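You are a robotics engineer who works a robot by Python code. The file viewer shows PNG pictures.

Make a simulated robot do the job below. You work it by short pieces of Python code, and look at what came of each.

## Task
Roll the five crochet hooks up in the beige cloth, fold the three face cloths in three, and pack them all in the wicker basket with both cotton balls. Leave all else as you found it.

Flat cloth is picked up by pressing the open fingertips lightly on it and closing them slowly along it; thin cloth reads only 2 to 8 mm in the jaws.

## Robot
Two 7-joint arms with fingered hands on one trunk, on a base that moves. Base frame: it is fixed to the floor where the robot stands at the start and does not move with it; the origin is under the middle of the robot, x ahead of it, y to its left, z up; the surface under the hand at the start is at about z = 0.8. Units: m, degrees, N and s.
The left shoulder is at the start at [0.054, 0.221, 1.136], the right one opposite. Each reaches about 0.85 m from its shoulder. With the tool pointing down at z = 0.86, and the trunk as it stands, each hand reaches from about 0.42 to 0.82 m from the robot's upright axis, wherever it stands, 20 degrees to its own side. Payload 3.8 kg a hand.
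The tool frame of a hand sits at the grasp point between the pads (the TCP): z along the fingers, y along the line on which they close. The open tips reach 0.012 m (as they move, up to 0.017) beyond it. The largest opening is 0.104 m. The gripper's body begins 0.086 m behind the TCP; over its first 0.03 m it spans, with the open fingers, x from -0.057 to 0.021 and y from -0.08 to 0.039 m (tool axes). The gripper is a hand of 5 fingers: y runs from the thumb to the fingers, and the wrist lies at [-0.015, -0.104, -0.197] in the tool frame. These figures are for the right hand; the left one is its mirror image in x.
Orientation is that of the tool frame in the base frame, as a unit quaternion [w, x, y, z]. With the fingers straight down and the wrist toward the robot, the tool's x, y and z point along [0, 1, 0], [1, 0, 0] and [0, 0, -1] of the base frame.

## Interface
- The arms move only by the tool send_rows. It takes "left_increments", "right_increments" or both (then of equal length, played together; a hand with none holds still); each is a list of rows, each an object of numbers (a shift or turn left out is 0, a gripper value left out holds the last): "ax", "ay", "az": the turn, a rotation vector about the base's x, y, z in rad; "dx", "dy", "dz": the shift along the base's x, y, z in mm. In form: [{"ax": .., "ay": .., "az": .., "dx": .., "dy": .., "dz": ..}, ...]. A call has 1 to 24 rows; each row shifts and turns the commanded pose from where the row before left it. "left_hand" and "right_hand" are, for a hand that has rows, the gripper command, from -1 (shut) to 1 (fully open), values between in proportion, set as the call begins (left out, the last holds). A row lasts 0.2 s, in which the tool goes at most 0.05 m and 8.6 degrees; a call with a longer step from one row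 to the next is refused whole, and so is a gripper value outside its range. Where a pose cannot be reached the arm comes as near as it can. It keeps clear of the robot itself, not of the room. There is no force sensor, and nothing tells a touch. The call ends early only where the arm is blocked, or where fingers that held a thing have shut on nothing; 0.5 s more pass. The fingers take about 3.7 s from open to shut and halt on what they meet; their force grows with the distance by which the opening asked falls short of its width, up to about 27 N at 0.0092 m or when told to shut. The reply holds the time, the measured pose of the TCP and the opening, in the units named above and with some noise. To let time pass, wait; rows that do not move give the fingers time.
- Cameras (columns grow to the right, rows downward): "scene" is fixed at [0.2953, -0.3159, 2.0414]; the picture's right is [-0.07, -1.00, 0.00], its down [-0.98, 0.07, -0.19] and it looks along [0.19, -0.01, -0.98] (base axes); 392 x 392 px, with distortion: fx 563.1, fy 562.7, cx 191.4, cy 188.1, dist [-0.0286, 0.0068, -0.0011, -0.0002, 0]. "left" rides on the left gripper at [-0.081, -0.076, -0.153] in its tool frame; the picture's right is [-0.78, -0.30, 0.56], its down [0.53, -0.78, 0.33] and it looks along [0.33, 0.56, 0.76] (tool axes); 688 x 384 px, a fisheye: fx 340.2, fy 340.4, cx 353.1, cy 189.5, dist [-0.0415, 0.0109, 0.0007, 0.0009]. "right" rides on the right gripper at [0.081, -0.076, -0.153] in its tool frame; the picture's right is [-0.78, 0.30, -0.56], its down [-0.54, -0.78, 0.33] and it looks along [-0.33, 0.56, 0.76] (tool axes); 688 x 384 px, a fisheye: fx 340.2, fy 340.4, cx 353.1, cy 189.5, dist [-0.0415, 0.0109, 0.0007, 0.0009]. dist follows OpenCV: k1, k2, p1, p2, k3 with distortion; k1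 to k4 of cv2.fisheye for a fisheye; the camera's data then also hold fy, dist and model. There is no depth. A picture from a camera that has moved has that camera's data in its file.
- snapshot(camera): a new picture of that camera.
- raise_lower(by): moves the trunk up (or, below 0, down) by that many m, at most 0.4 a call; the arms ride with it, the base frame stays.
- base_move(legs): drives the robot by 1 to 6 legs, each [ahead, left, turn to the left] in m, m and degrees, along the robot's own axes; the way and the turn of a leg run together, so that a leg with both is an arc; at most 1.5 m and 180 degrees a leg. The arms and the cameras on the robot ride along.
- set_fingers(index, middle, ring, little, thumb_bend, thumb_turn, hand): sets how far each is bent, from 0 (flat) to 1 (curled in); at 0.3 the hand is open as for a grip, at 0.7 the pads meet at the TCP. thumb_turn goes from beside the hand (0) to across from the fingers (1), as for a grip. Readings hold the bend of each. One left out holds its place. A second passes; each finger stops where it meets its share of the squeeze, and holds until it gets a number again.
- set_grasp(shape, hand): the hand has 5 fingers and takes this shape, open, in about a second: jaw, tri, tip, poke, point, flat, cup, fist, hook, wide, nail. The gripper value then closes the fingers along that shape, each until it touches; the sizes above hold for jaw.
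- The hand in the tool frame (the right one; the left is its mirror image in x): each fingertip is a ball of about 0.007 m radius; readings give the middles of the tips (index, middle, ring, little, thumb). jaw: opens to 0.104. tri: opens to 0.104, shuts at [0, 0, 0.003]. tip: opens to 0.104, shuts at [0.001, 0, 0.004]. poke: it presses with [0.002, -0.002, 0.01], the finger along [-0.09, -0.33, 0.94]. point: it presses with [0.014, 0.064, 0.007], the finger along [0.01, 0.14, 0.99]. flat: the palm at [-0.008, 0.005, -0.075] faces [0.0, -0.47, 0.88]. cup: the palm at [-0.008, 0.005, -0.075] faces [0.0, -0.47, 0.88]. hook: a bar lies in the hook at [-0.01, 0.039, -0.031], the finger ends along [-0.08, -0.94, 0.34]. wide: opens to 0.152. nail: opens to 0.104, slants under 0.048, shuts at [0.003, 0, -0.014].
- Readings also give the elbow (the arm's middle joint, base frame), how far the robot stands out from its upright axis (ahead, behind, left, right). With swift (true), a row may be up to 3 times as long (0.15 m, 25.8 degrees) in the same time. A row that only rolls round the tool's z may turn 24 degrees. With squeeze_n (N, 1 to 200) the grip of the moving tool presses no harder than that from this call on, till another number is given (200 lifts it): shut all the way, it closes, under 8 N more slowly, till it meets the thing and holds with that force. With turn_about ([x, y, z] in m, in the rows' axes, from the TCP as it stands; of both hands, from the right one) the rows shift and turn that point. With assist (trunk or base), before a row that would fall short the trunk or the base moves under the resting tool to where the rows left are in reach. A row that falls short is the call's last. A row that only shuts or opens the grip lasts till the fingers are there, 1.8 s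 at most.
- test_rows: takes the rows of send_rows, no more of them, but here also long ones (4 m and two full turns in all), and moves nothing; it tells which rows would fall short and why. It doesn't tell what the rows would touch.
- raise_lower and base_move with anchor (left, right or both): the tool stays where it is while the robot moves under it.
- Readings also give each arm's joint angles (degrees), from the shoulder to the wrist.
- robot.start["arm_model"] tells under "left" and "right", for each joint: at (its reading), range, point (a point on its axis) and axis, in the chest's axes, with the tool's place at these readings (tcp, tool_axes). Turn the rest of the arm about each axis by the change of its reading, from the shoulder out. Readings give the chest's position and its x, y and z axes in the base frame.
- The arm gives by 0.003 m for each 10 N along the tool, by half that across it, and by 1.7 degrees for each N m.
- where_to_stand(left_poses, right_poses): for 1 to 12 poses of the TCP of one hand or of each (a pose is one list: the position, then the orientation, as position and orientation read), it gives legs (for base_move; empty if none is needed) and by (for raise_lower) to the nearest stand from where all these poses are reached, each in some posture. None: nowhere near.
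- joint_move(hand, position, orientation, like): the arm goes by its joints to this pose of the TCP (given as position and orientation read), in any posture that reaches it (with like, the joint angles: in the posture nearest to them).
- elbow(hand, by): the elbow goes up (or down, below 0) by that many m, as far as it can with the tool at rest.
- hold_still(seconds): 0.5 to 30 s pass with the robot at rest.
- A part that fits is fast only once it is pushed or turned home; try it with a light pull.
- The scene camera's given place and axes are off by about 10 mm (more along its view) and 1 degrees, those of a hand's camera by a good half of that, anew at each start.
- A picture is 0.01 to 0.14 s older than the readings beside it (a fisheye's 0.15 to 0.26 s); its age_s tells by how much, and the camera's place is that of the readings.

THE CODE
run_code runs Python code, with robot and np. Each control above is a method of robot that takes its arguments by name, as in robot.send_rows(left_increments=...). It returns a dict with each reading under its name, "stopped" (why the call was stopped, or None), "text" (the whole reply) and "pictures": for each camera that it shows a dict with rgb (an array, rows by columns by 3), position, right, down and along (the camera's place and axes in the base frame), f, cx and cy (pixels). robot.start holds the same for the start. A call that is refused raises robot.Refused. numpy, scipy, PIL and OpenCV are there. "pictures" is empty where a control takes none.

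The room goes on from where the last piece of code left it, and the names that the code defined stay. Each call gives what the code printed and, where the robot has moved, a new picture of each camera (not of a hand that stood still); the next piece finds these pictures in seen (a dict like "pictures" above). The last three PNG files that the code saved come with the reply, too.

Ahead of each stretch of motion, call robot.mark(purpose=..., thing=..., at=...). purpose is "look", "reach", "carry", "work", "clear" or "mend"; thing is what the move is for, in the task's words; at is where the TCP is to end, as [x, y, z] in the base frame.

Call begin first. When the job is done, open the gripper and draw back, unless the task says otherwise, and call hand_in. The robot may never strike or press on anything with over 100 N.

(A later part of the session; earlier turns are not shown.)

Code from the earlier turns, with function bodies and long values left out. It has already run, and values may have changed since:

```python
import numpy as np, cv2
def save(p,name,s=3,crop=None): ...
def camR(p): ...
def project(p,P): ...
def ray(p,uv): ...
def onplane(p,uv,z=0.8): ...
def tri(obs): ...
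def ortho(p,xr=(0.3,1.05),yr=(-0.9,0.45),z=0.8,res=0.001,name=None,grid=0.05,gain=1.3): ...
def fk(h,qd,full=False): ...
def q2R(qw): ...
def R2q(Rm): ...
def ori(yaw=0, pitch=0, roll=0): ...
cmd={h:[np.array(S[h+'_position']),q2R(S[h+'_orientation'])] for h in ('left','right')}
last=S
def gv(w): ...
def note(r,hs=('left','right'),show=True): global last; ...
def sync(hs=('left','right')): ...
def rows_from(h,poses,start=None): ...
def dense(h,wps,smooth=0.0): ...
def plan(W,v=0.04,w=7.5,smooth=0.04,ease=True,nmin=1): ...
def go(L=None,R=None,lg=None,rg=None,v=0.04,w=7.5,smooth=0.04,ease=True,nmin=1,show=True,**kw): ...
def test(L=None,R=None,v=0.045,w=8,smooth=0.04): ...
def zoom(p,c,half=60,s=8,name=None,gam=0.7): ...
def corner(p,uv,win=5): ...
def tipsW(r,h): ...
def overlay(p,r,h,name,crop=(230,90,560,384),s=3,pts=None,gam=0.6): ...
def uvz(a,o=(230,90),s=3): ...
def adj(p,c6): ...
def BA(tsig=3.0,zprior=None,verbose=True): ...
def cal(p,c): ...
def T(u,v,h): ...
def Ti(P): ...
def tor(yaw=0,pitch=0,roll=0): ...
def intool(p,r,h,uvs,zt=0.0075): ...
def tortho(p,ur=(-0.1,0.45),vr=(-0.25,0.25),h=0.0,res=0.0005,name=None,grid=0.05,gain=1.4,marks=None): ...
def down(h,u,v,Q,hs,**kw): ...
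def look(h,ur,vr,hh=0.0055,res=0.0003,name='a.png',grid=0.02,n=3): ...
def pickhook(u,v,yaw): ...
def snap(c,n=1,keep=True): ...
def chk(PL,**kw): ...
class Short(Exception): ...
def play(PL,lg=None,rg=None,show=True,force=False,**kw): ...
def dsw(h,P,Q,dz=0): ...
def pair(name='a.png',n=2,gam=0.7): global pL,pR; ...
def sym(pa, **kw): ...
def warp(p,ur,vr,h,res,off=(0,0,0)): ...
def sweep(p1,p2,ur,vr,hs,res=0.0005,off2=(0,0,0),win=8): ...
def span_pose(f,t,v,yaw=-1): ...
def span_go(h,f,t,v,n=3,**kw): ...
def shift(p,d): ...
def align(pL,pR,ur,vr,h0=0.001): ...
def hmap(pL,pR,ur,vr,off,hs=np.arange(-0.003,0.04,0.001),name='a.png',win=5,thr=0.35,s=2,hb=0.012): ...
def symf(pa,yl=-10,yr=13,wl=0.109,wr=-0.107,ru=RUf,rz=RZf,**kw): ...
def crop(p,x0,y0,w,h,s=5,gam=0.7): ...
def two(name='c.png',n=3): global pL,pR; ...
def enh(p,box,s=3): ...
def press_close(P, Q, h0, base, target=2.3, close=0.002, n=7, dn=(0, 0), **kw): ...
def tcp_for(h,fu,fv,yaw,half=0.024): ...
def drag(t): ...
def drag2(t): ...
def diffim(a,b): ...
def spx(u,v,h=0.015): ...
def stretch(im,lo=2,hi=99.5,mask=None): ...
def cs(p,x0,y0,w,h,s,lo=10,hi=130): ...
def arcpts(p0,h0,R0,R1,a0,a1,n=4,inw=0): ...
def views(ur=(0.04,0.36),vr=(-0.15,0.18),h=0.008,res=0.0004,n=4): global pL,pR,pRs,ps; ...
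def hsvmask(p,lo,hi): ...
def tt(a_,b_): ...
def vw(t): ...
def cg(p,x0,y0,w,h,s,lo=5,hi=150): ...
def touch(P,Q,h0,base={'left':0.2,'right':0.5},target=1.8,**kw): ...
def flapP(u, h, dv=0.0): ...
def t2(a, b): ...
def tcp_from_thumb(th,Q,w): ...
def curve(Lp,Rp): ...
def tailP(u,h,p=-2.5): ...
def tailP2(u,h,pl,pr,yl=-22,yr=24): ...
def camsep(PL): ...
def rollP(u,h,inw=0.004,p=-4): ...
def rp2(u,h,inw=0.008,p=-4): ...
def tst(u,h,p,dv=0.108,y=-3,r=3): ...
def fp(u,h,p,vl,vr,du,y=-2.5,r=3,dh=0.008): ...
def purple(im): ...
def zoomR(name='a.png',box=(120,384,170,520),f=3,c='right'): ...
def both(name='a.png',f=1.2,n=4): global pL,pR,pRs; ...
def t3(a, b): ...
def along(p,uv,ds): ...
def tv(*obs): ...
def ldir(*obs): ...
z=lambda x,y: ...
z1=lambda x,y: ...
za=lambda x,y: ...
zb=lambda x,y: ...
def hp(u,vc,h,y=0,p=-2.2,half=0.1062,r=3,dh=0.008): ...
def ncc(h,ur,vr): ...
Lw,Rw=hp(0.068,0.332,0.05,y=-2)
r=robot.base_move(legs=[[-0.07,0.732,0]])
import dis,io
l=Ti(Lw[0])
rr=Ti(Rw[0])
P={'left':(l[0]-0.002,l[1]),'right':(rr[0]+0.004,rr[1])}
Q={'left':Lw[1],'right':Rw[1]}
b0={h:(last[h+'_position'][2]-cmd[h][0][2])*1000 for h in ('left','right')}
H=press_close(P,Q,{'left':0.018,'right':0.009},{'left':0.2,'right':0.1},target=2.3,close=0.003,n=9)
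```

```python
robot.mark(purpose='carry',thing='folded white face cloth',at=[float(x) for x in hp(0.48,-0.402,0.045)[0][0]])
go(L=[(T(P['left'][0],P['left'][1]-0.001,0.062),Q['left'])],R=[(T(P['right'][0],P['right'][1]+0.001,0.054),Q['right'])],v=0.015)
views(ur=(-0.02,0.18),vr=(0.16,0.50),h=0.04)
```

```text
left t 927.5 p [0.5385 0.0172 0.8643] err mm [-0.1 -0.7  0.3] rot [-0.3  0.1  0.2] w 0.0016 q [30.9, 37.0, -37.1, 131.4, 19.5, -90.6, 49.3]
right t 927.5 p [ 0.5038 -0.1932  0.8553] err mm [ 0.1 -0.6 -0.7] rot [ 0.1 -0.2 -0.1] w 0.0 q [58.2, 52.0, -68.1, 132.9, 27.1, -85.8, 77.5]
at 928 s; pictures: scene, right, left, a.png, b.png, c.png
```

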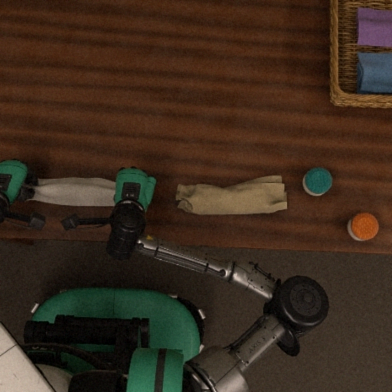

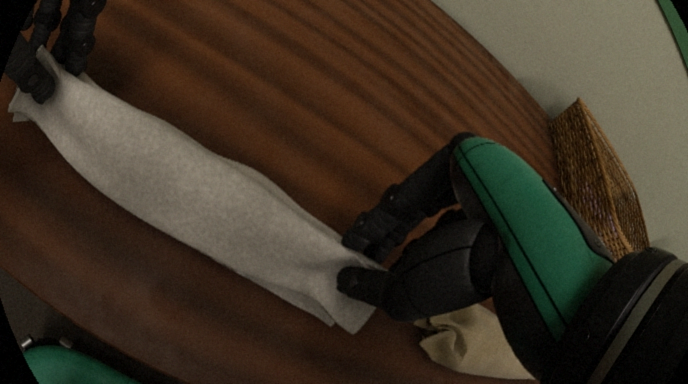

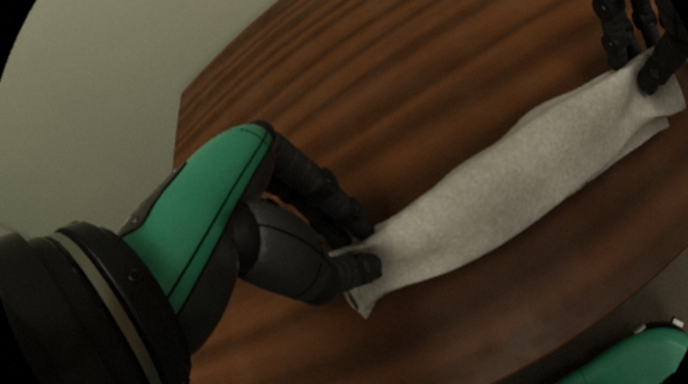

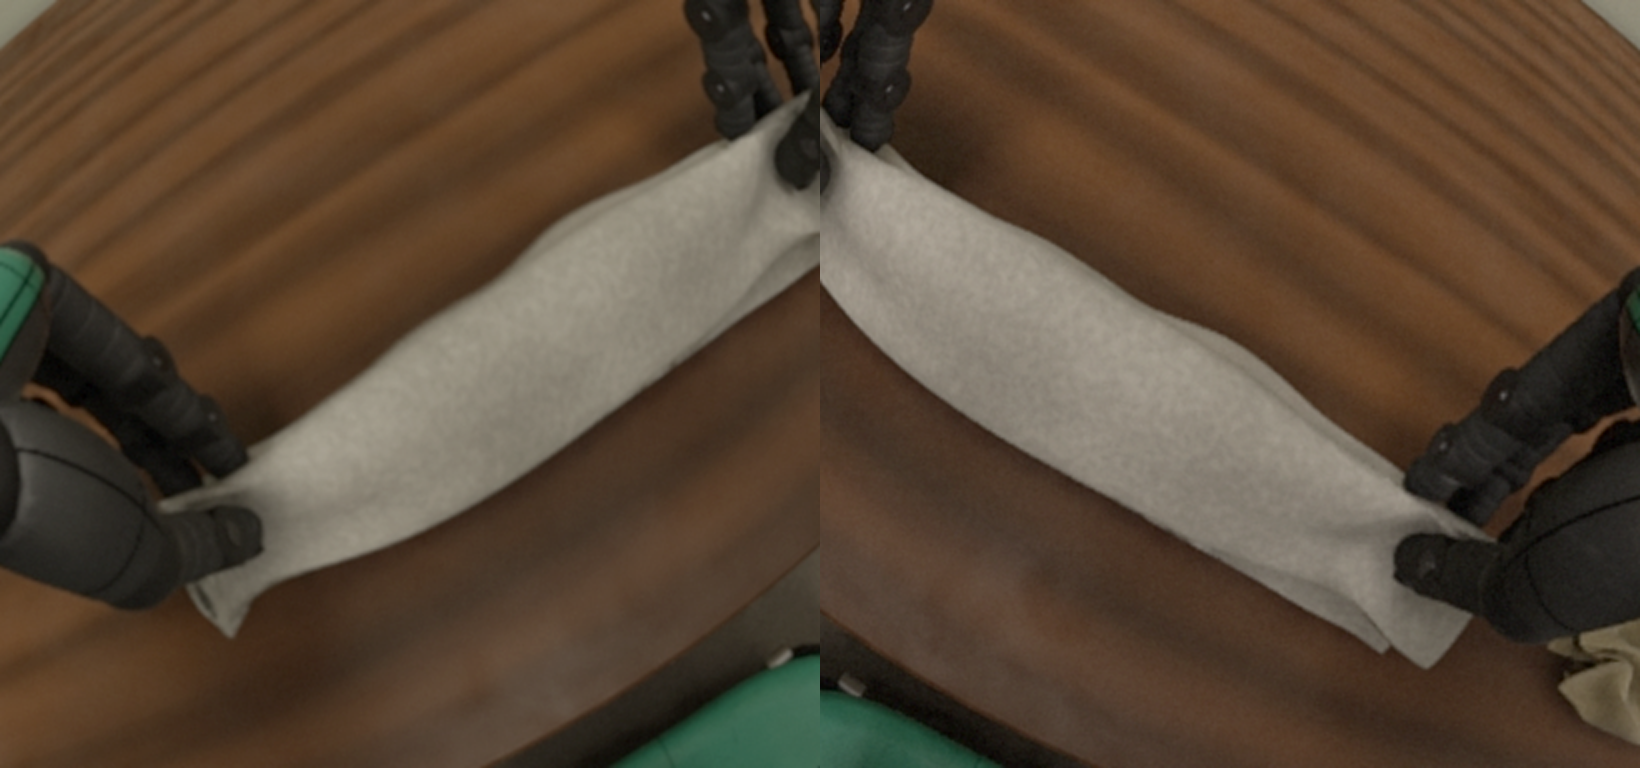

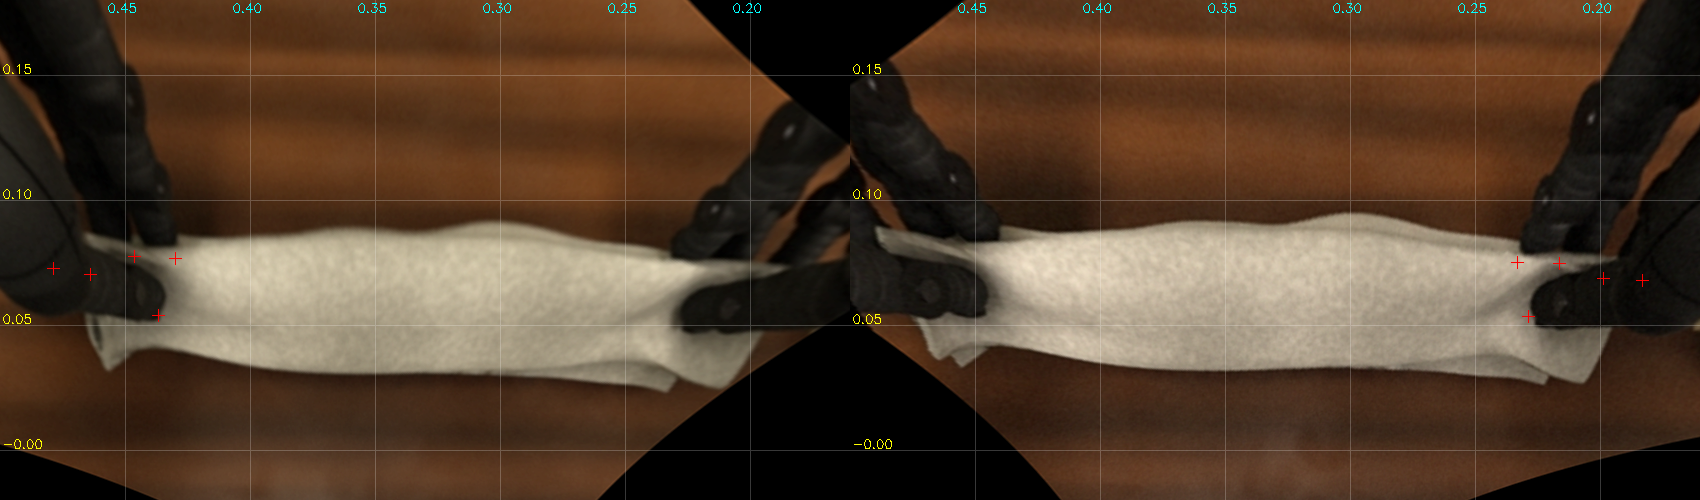

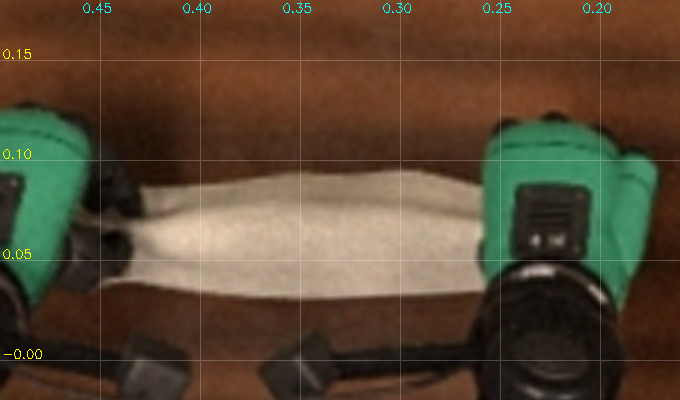

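```python
go(L=[(T(P['left'][0]+0.01,P['left'][1]-0.001,0.11),Q['left'])],R=[(T(P['right'][0]+0.01,P['right'][1]+0.001,0.102),Q['right'])],v=0.02)
views(ur=(-0.02,0.18),vr=(0.16,0.50),h=0.08)
```

```text
left t 929.0 p [0.5489 0.0161 0.9119] err mm [ 0.3 -0.4 -0.1] rot [-0.4  0.   0.2] w 0.0 q [37.7, 34.0, -34.3, 131.2, 24.5, -98.0, 47.4]
right t 929.0 p [ 0.5135 -0.1941  0.9041] err mm [-0.1 -0.1  0.1] rot [ 0.  -0.2 -0.2] w 0.0 q [64.1, 51.0, -64.1, 133.3, 35.1, -90.4, 75.4]
at 929 s; pictures: scene, right, left, a.png, b.png, c.png
```

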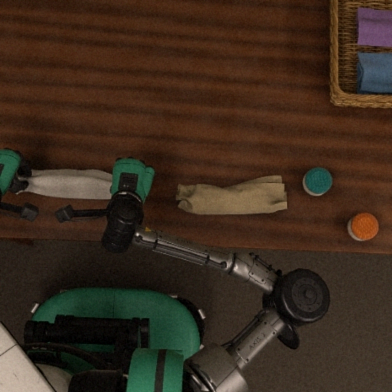

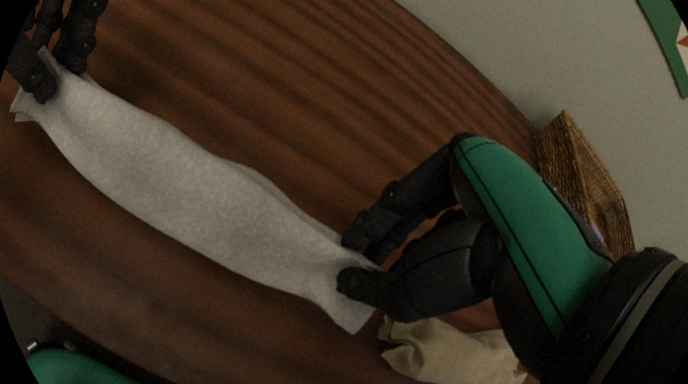

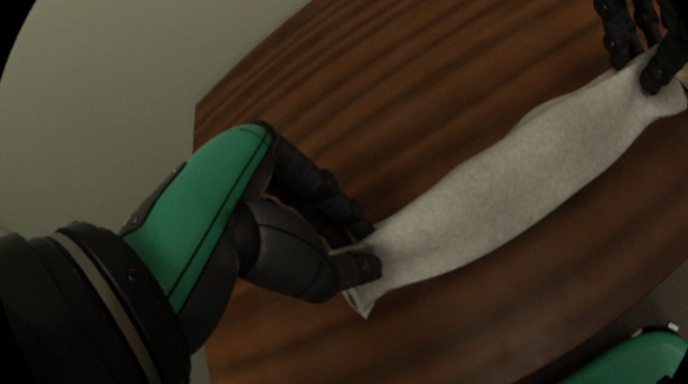

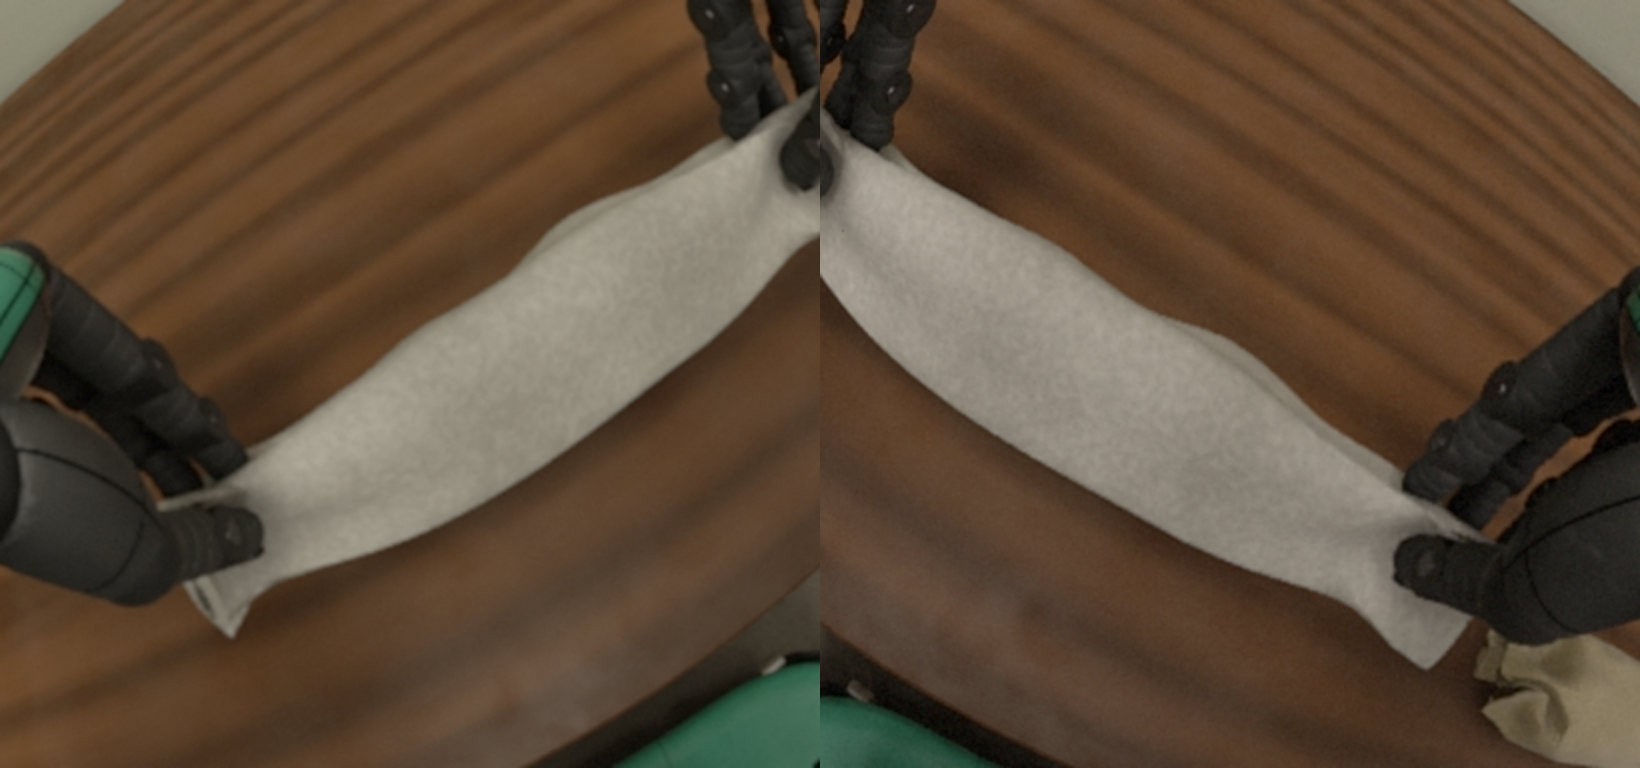

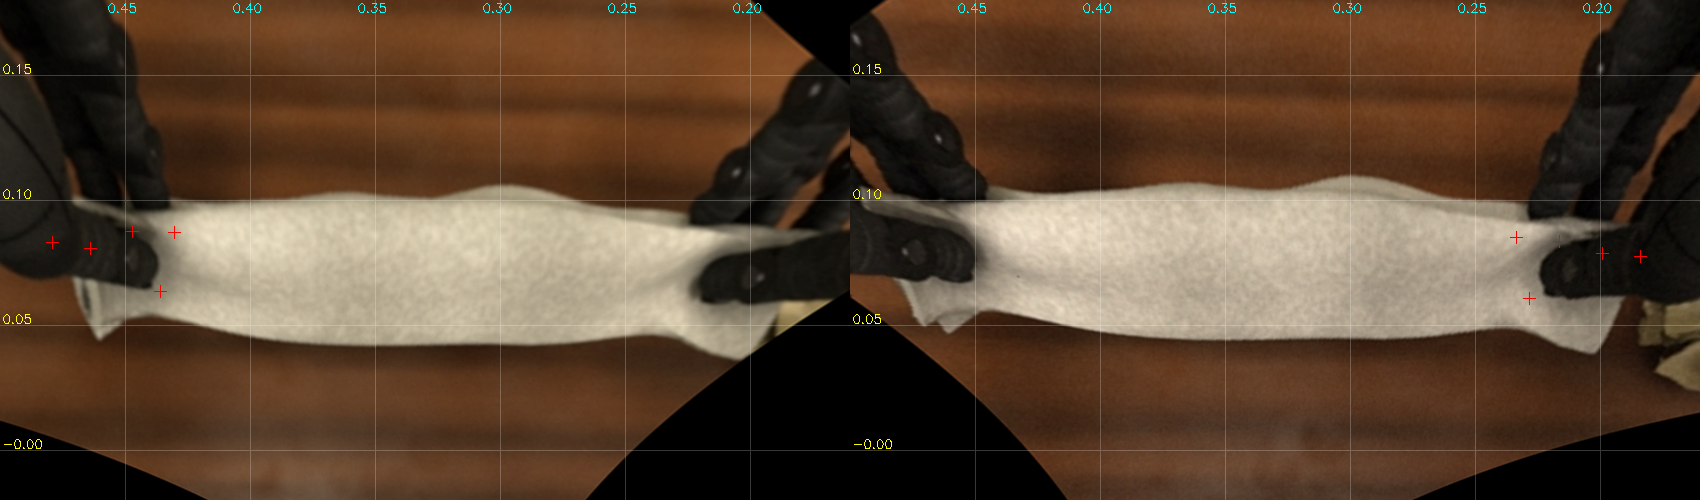

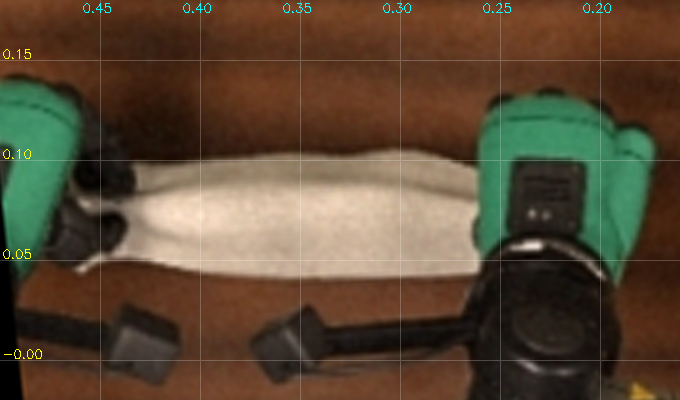

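```python
a,b=hp(0.135,0.325,0.20,0,-8,half=0.1051)
try:
    go(L=[a],R=[b],v=0.025)
except Exception as e: print('ERR',e)
both('a.png')
s=snap('scene',n=4); _=tortho(cal(s,'scene'),ur=(-0.05,0.3),vr=(0.1,0.55),h=0.15,res=0.0005,name='c.png',grid=0.05)
```

```text
left t 930.7 p [0.6025 0.0019 1.0027] err mm [ 0.1 -0.2  0.7] rot [ 0.1  0.3 -0.1] w 0.0 q [53.4, 26.5, -33.3, 122.7, 25.3, -104.0, 44.5]
right t 930.7 p [ 0.5693 -0.2087  0.9938] err mm [ 0.4 -0.2 -0.2] rot [0.1 0.1 0.1] w 0.0 q [73.9, 48.5, -57.6, 126.0, 42.8, -90.6, 65.9]
at 931 s; pictures: scene, right, left, a.png, c.png
```

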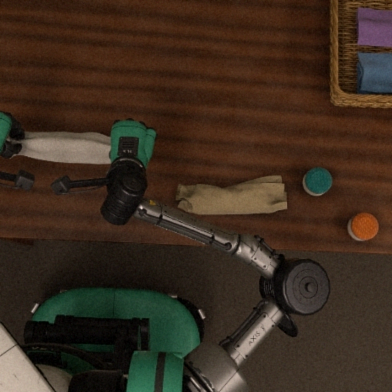

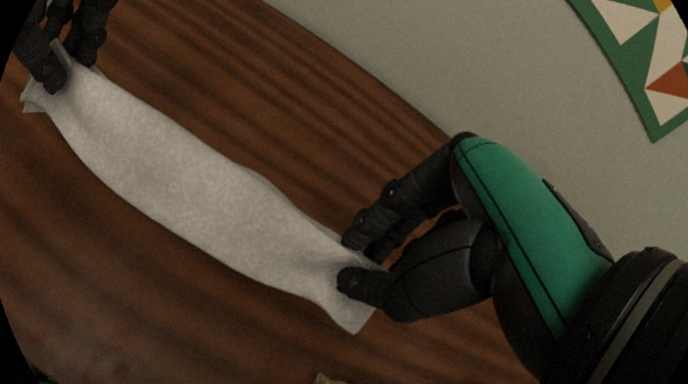

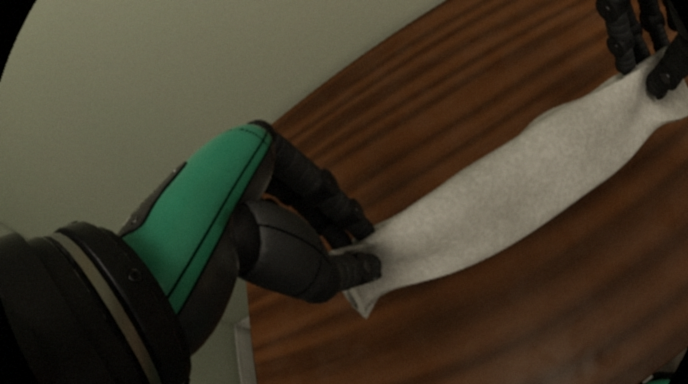

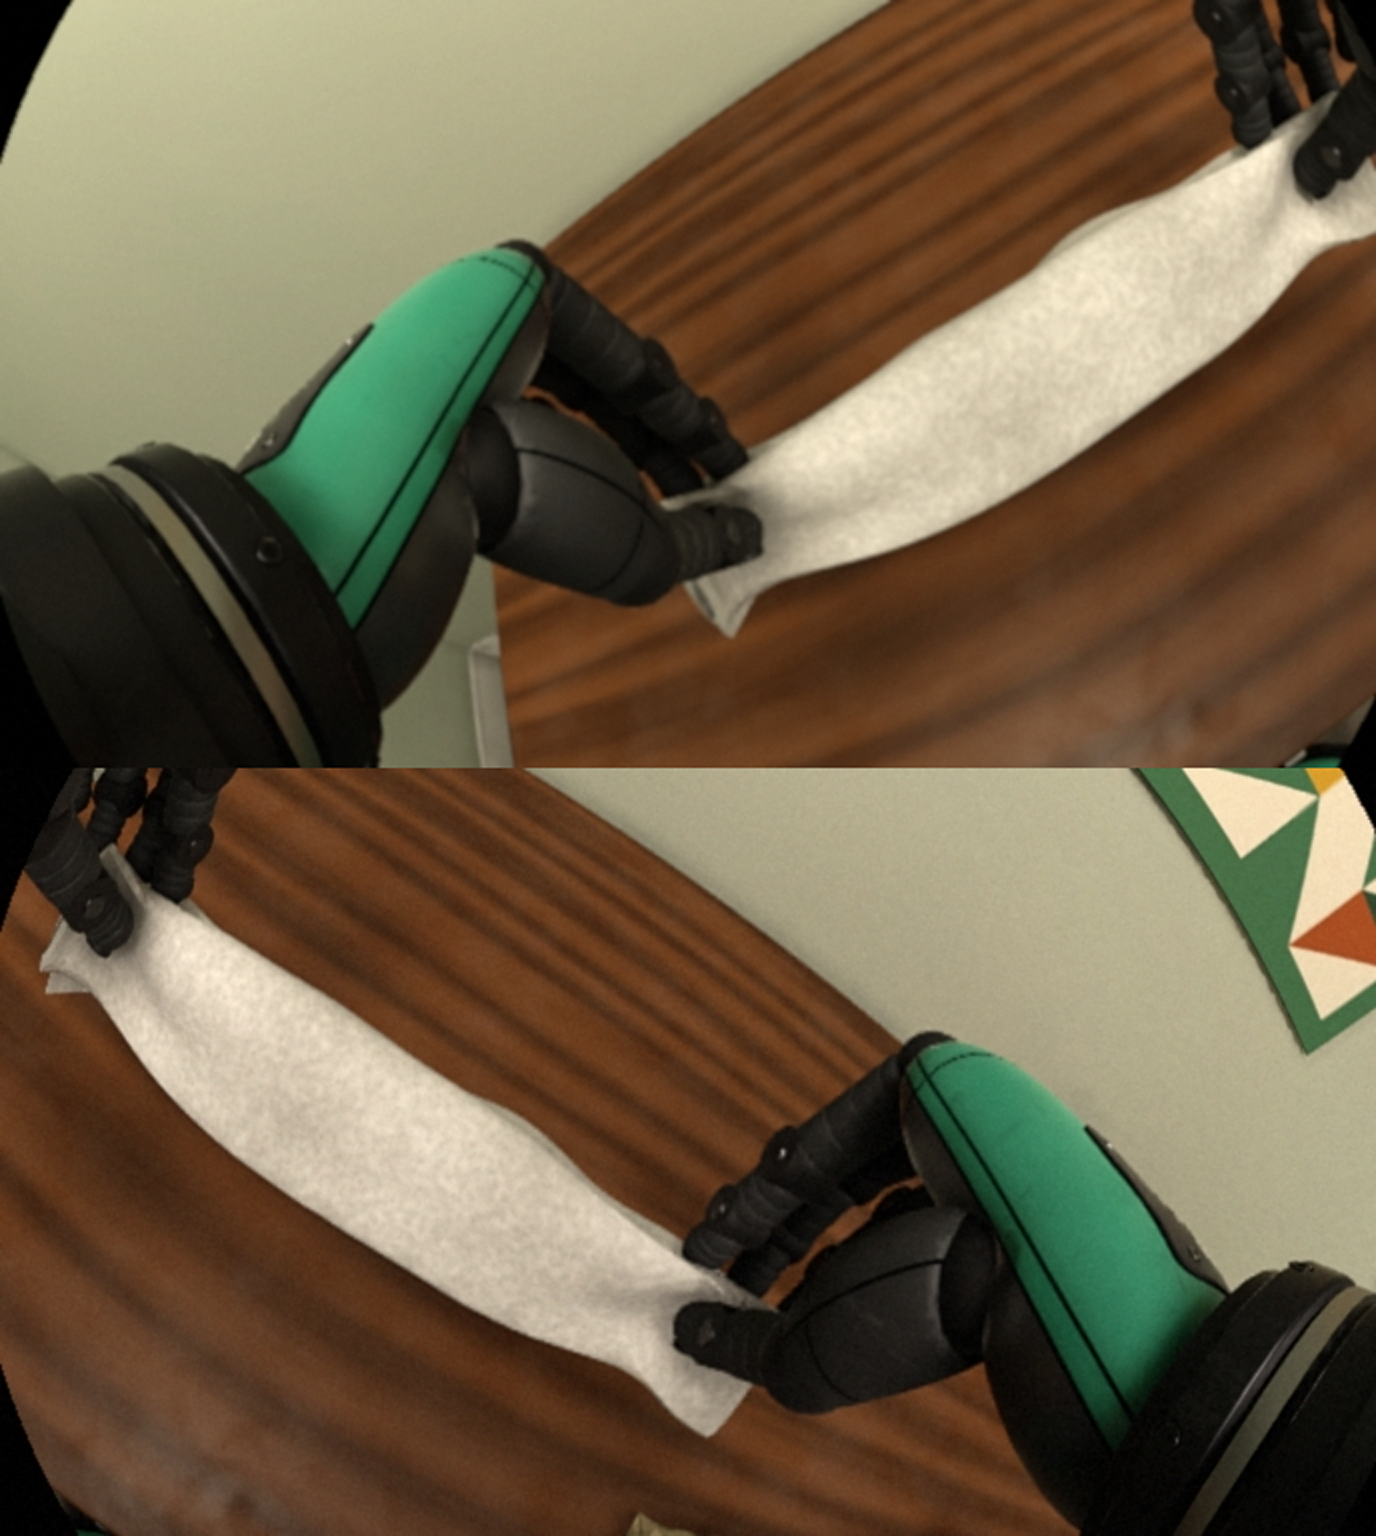

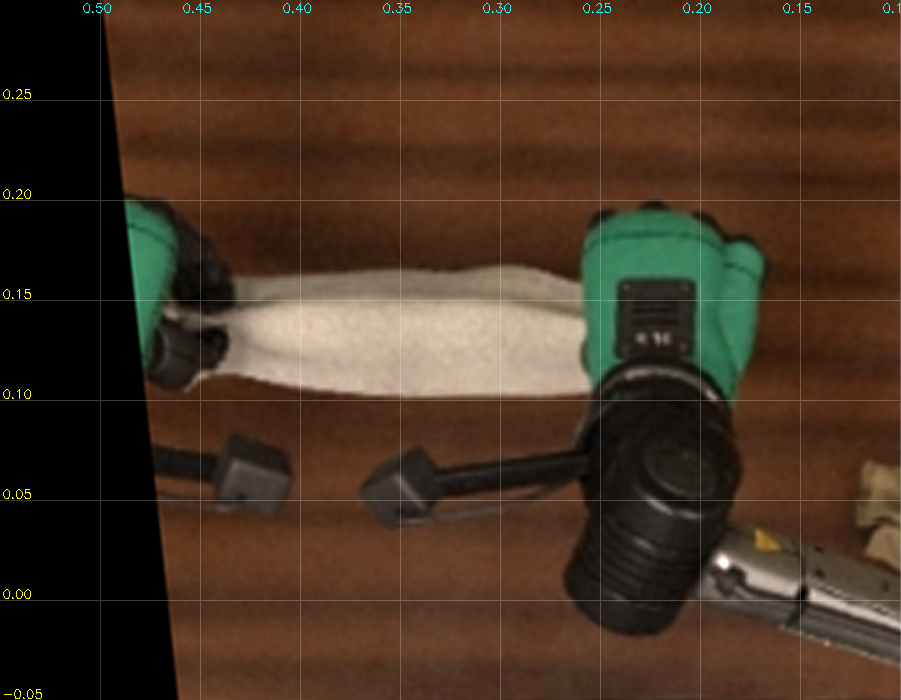

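```python
r=robot.base_move(legs=[[0.078,-0.728,0]])
note(r,show=False); sync()
xy=r['robot x, y, heading']; print(r['stopped'], xy, Ti(np.array([xy[0],xy[1],0.8])))
print({k:np.round(Ti(v[0]),4) for k,v in cmd.items()}, r['left_gripper_width'], r['right_gripper_width'])
both('a.png')
```

```text
None [0.063, -0.7723, -7.4] [-0.29578301 -0.40962434 -0.002     ]
{'left': array([ 0.2227, -0.3086,  0.2001]), 'right': array([ 0.2136, -0.5215,  0.1917])} 0.0 0.0
at 935 s; pictures: scene, right, left, a.png
```

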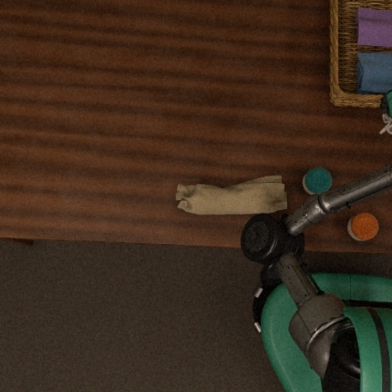

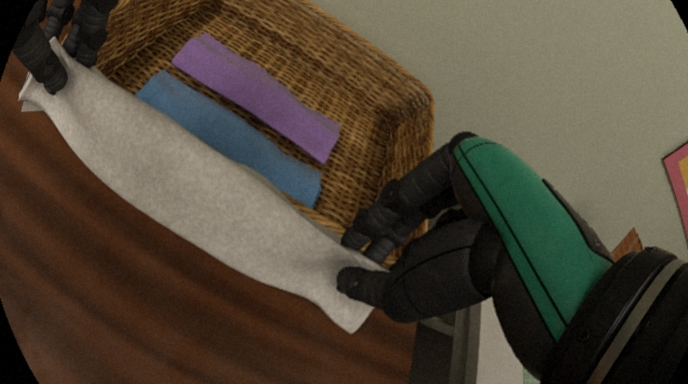

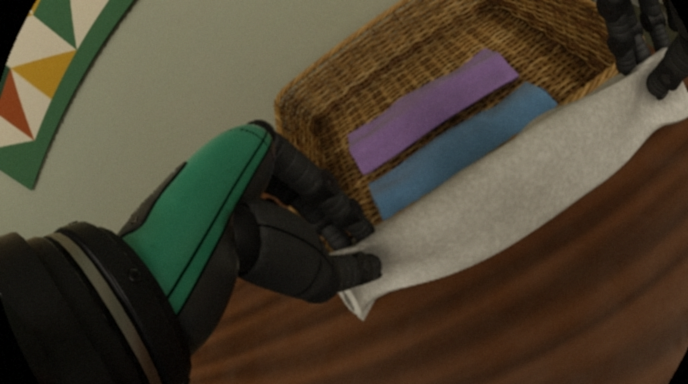

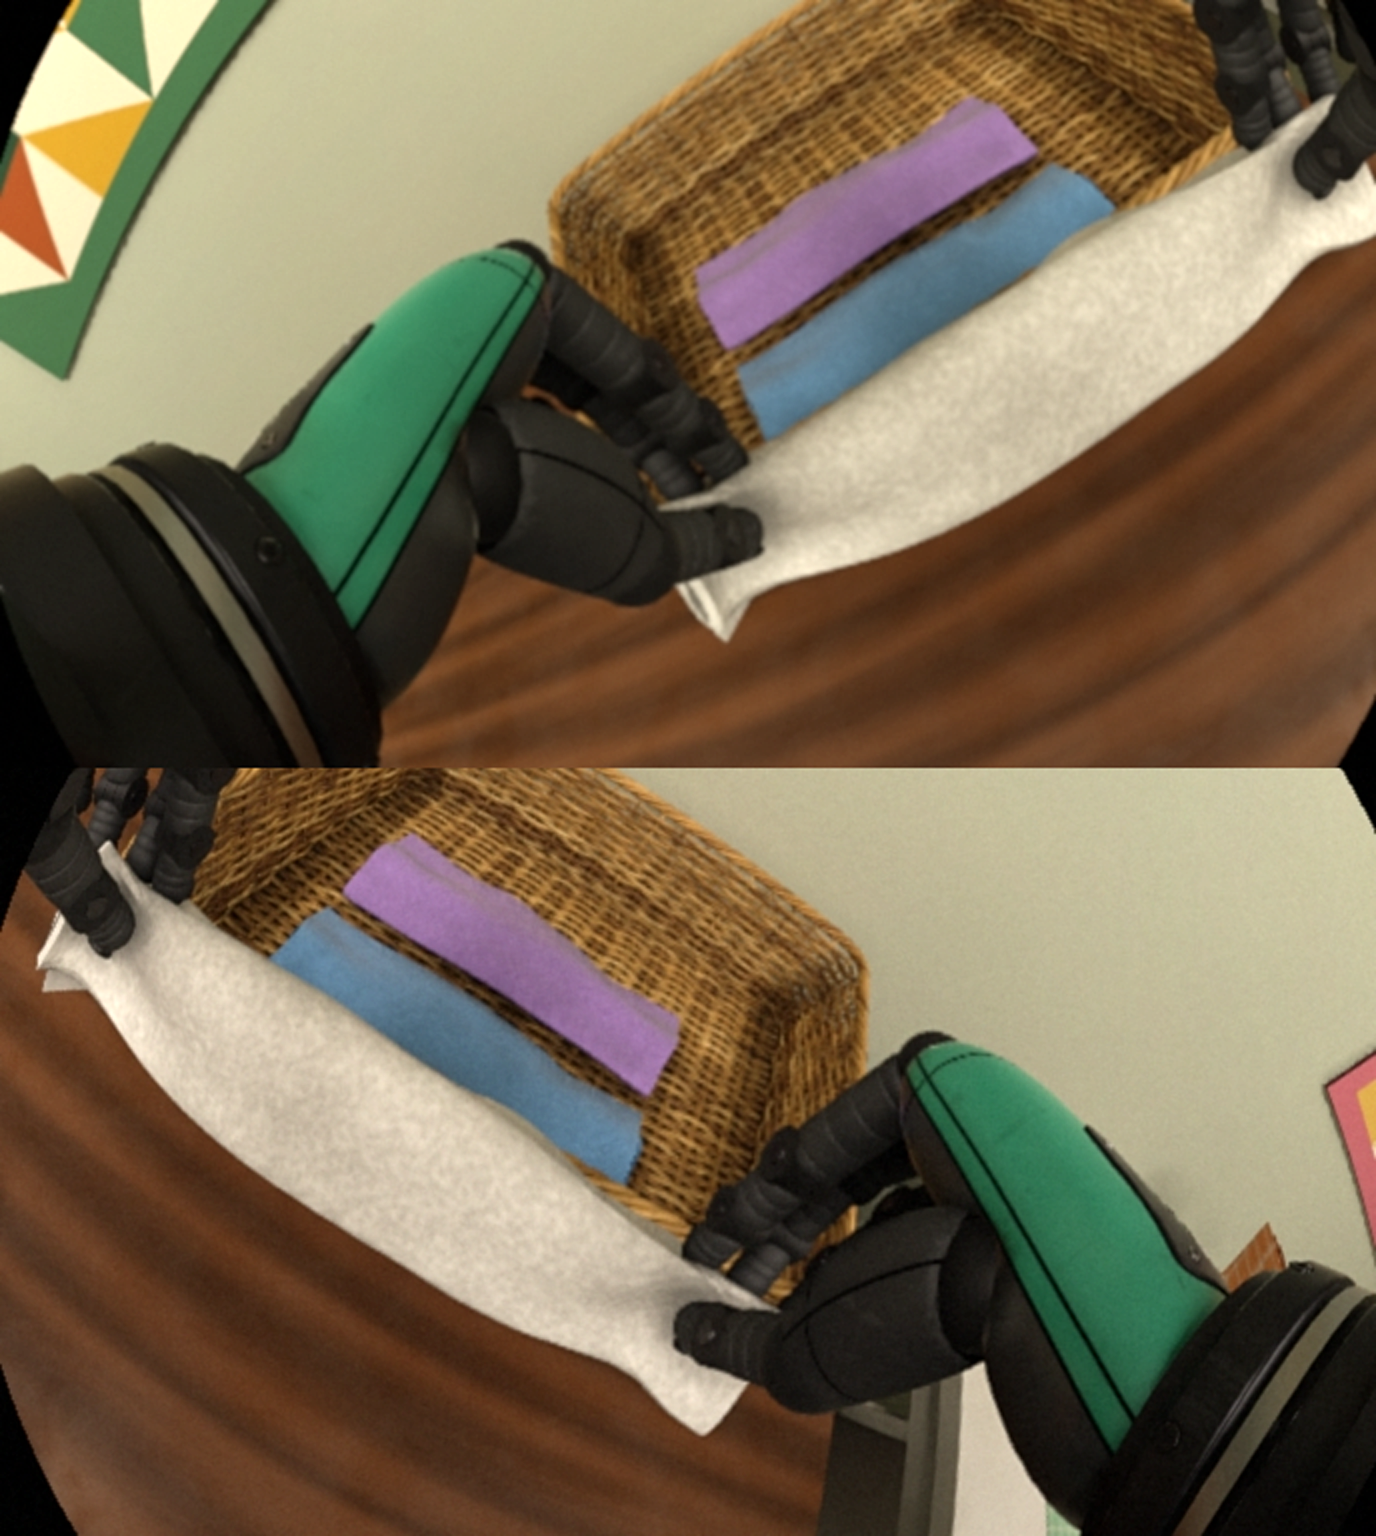

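```python
a0,b0=hp(0.30,-0.408,0.205,0,-8,half=0.1051)
a,b=hp(0.40,-0.402,0.17,0,-6,half=0.1051)
try:
    go(L=[a0,a],R=[b0,b],v=0.025)
except Exception as e: print('ERR',e)
views(ur=(0.30,0.62),vr=(-0.60,-0.22),h=0.02,res=0.0005)
```

```text
left t 937.4 p [ 0.7676 -0.7547  0.972 ] err mm [-0.  -0.9 -0. ] rot [ 0.1  0.  -0.2] w 0.0 q [68.0, 15.1, -35.4, 76.3, 24.0, -80.9, 30.3]
right t 937.4 p [ 0.7339 -0.9652  0.9631] err mm [-0.2 -0.8 -0.9] rot [-0.1 -0.2  0.1] w 0.0 q [80.4, 27.1, -60.9, 78.2, 41.3, -72.4, 45.3]
at 938 s; pictures: scene, right, left, a.png, b.png, c.png
```

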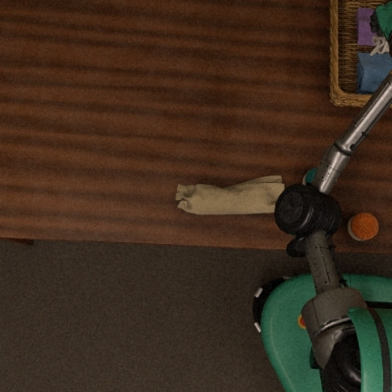

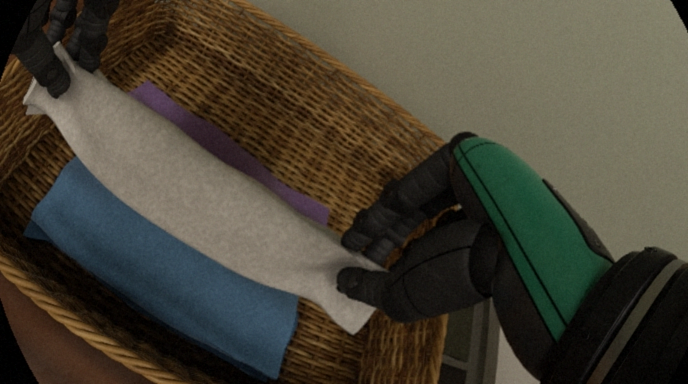

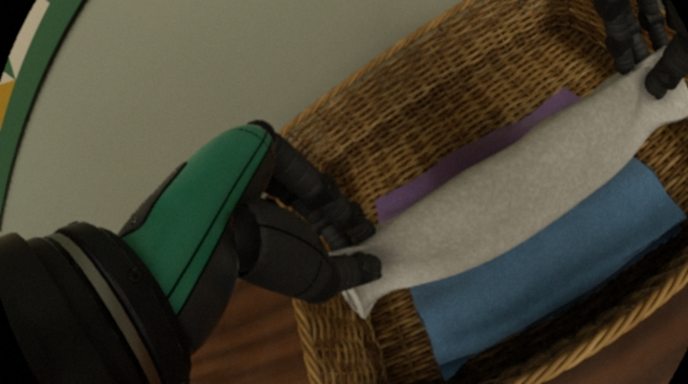

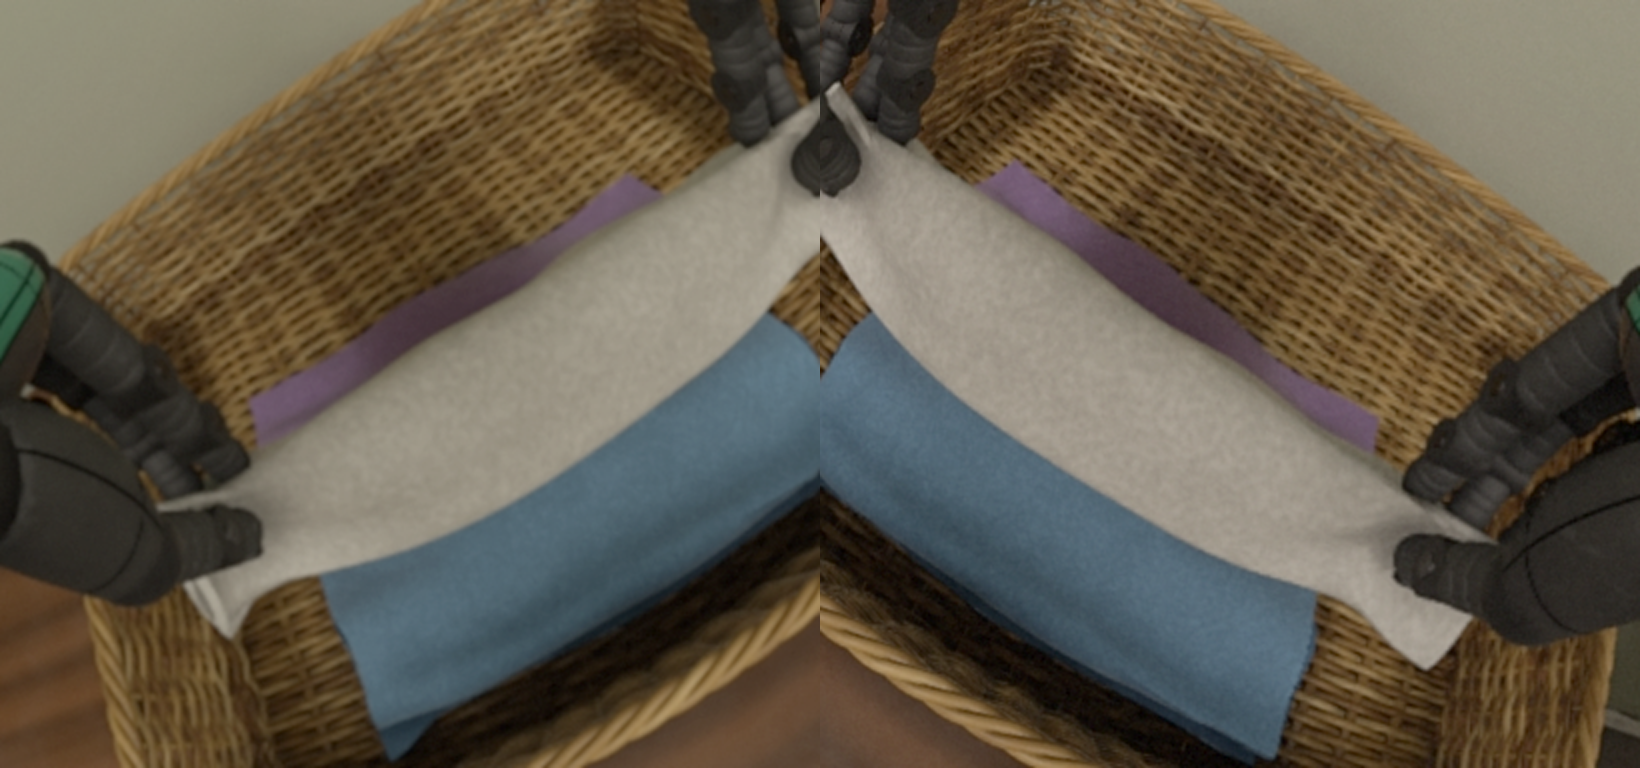

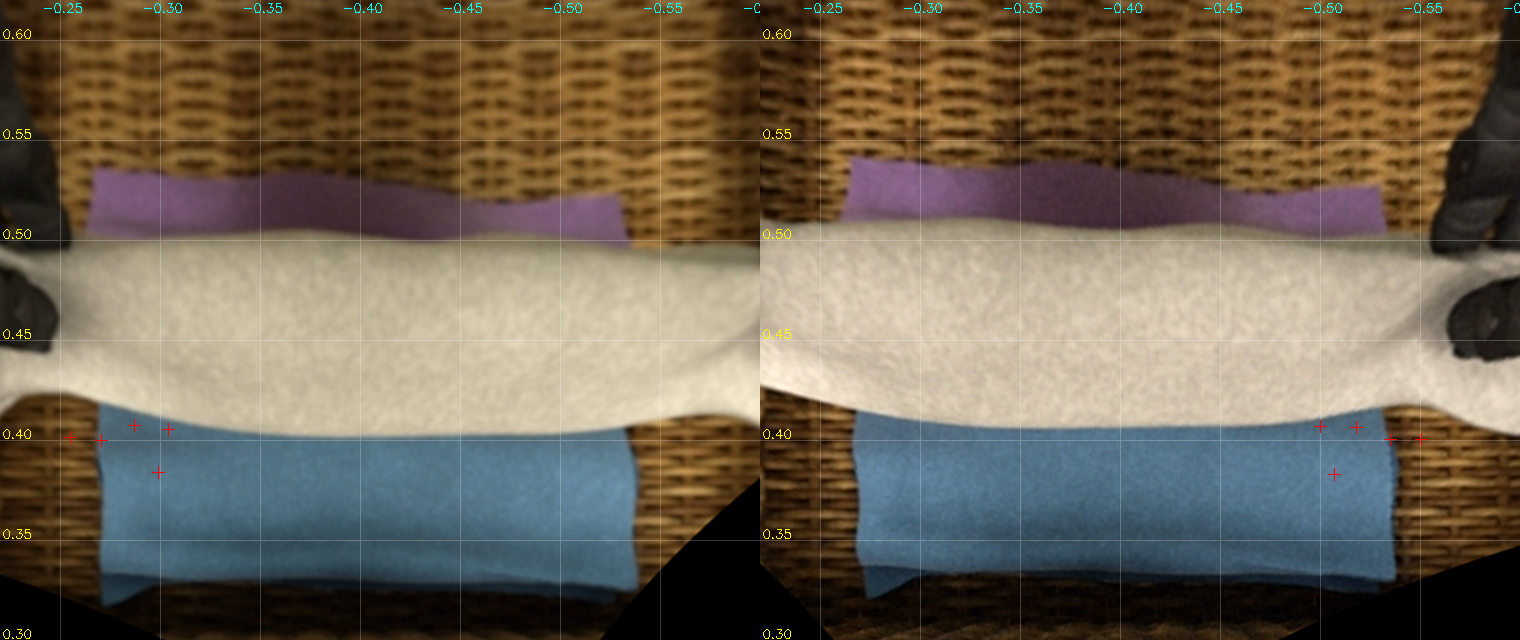

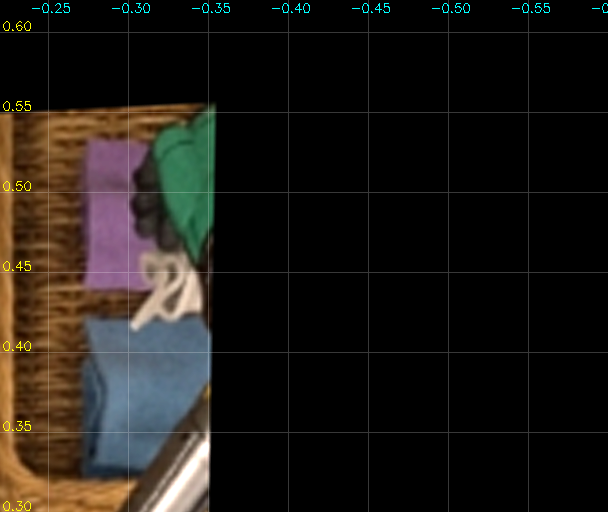

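```python
W=[hp(0.428,-0.402,0.13,0,-6,half=0.1051),hp(0.462,-0.401,0.085,-0.5,-5,half=0.1055)]
try:
    go(L=[w[0] for w in W],R=[w[1] for w in W],v=0.018)
except Exception as e: print('ERR',e)
views(ur=(0.36,0.58),vr=(-0.58,-0.22),h=0.04,res=0.0005)
```

```text
left t 939.4 p [ 0.8294 -0.7617  0.8873] err mm [-0.8 -0.8  0.3] rot [0.  0.2 0.2] w 0.0 q [72.6, 6.6, -36.7, 46.5, 23.2, -61.5, 23.5]
right t 939.4 p [ 0.7946 -0.9729  0.879 ] err mm [-0.1 -0.9  0. ] rot [-0.   0.  -0.1] w 0.0 q [79.3, 14.2, -62.1, 49.6, 39.8, -57.2, 36.8]
at 939 s; pictures: scene, right, left, a.png, b.png, c.png
```

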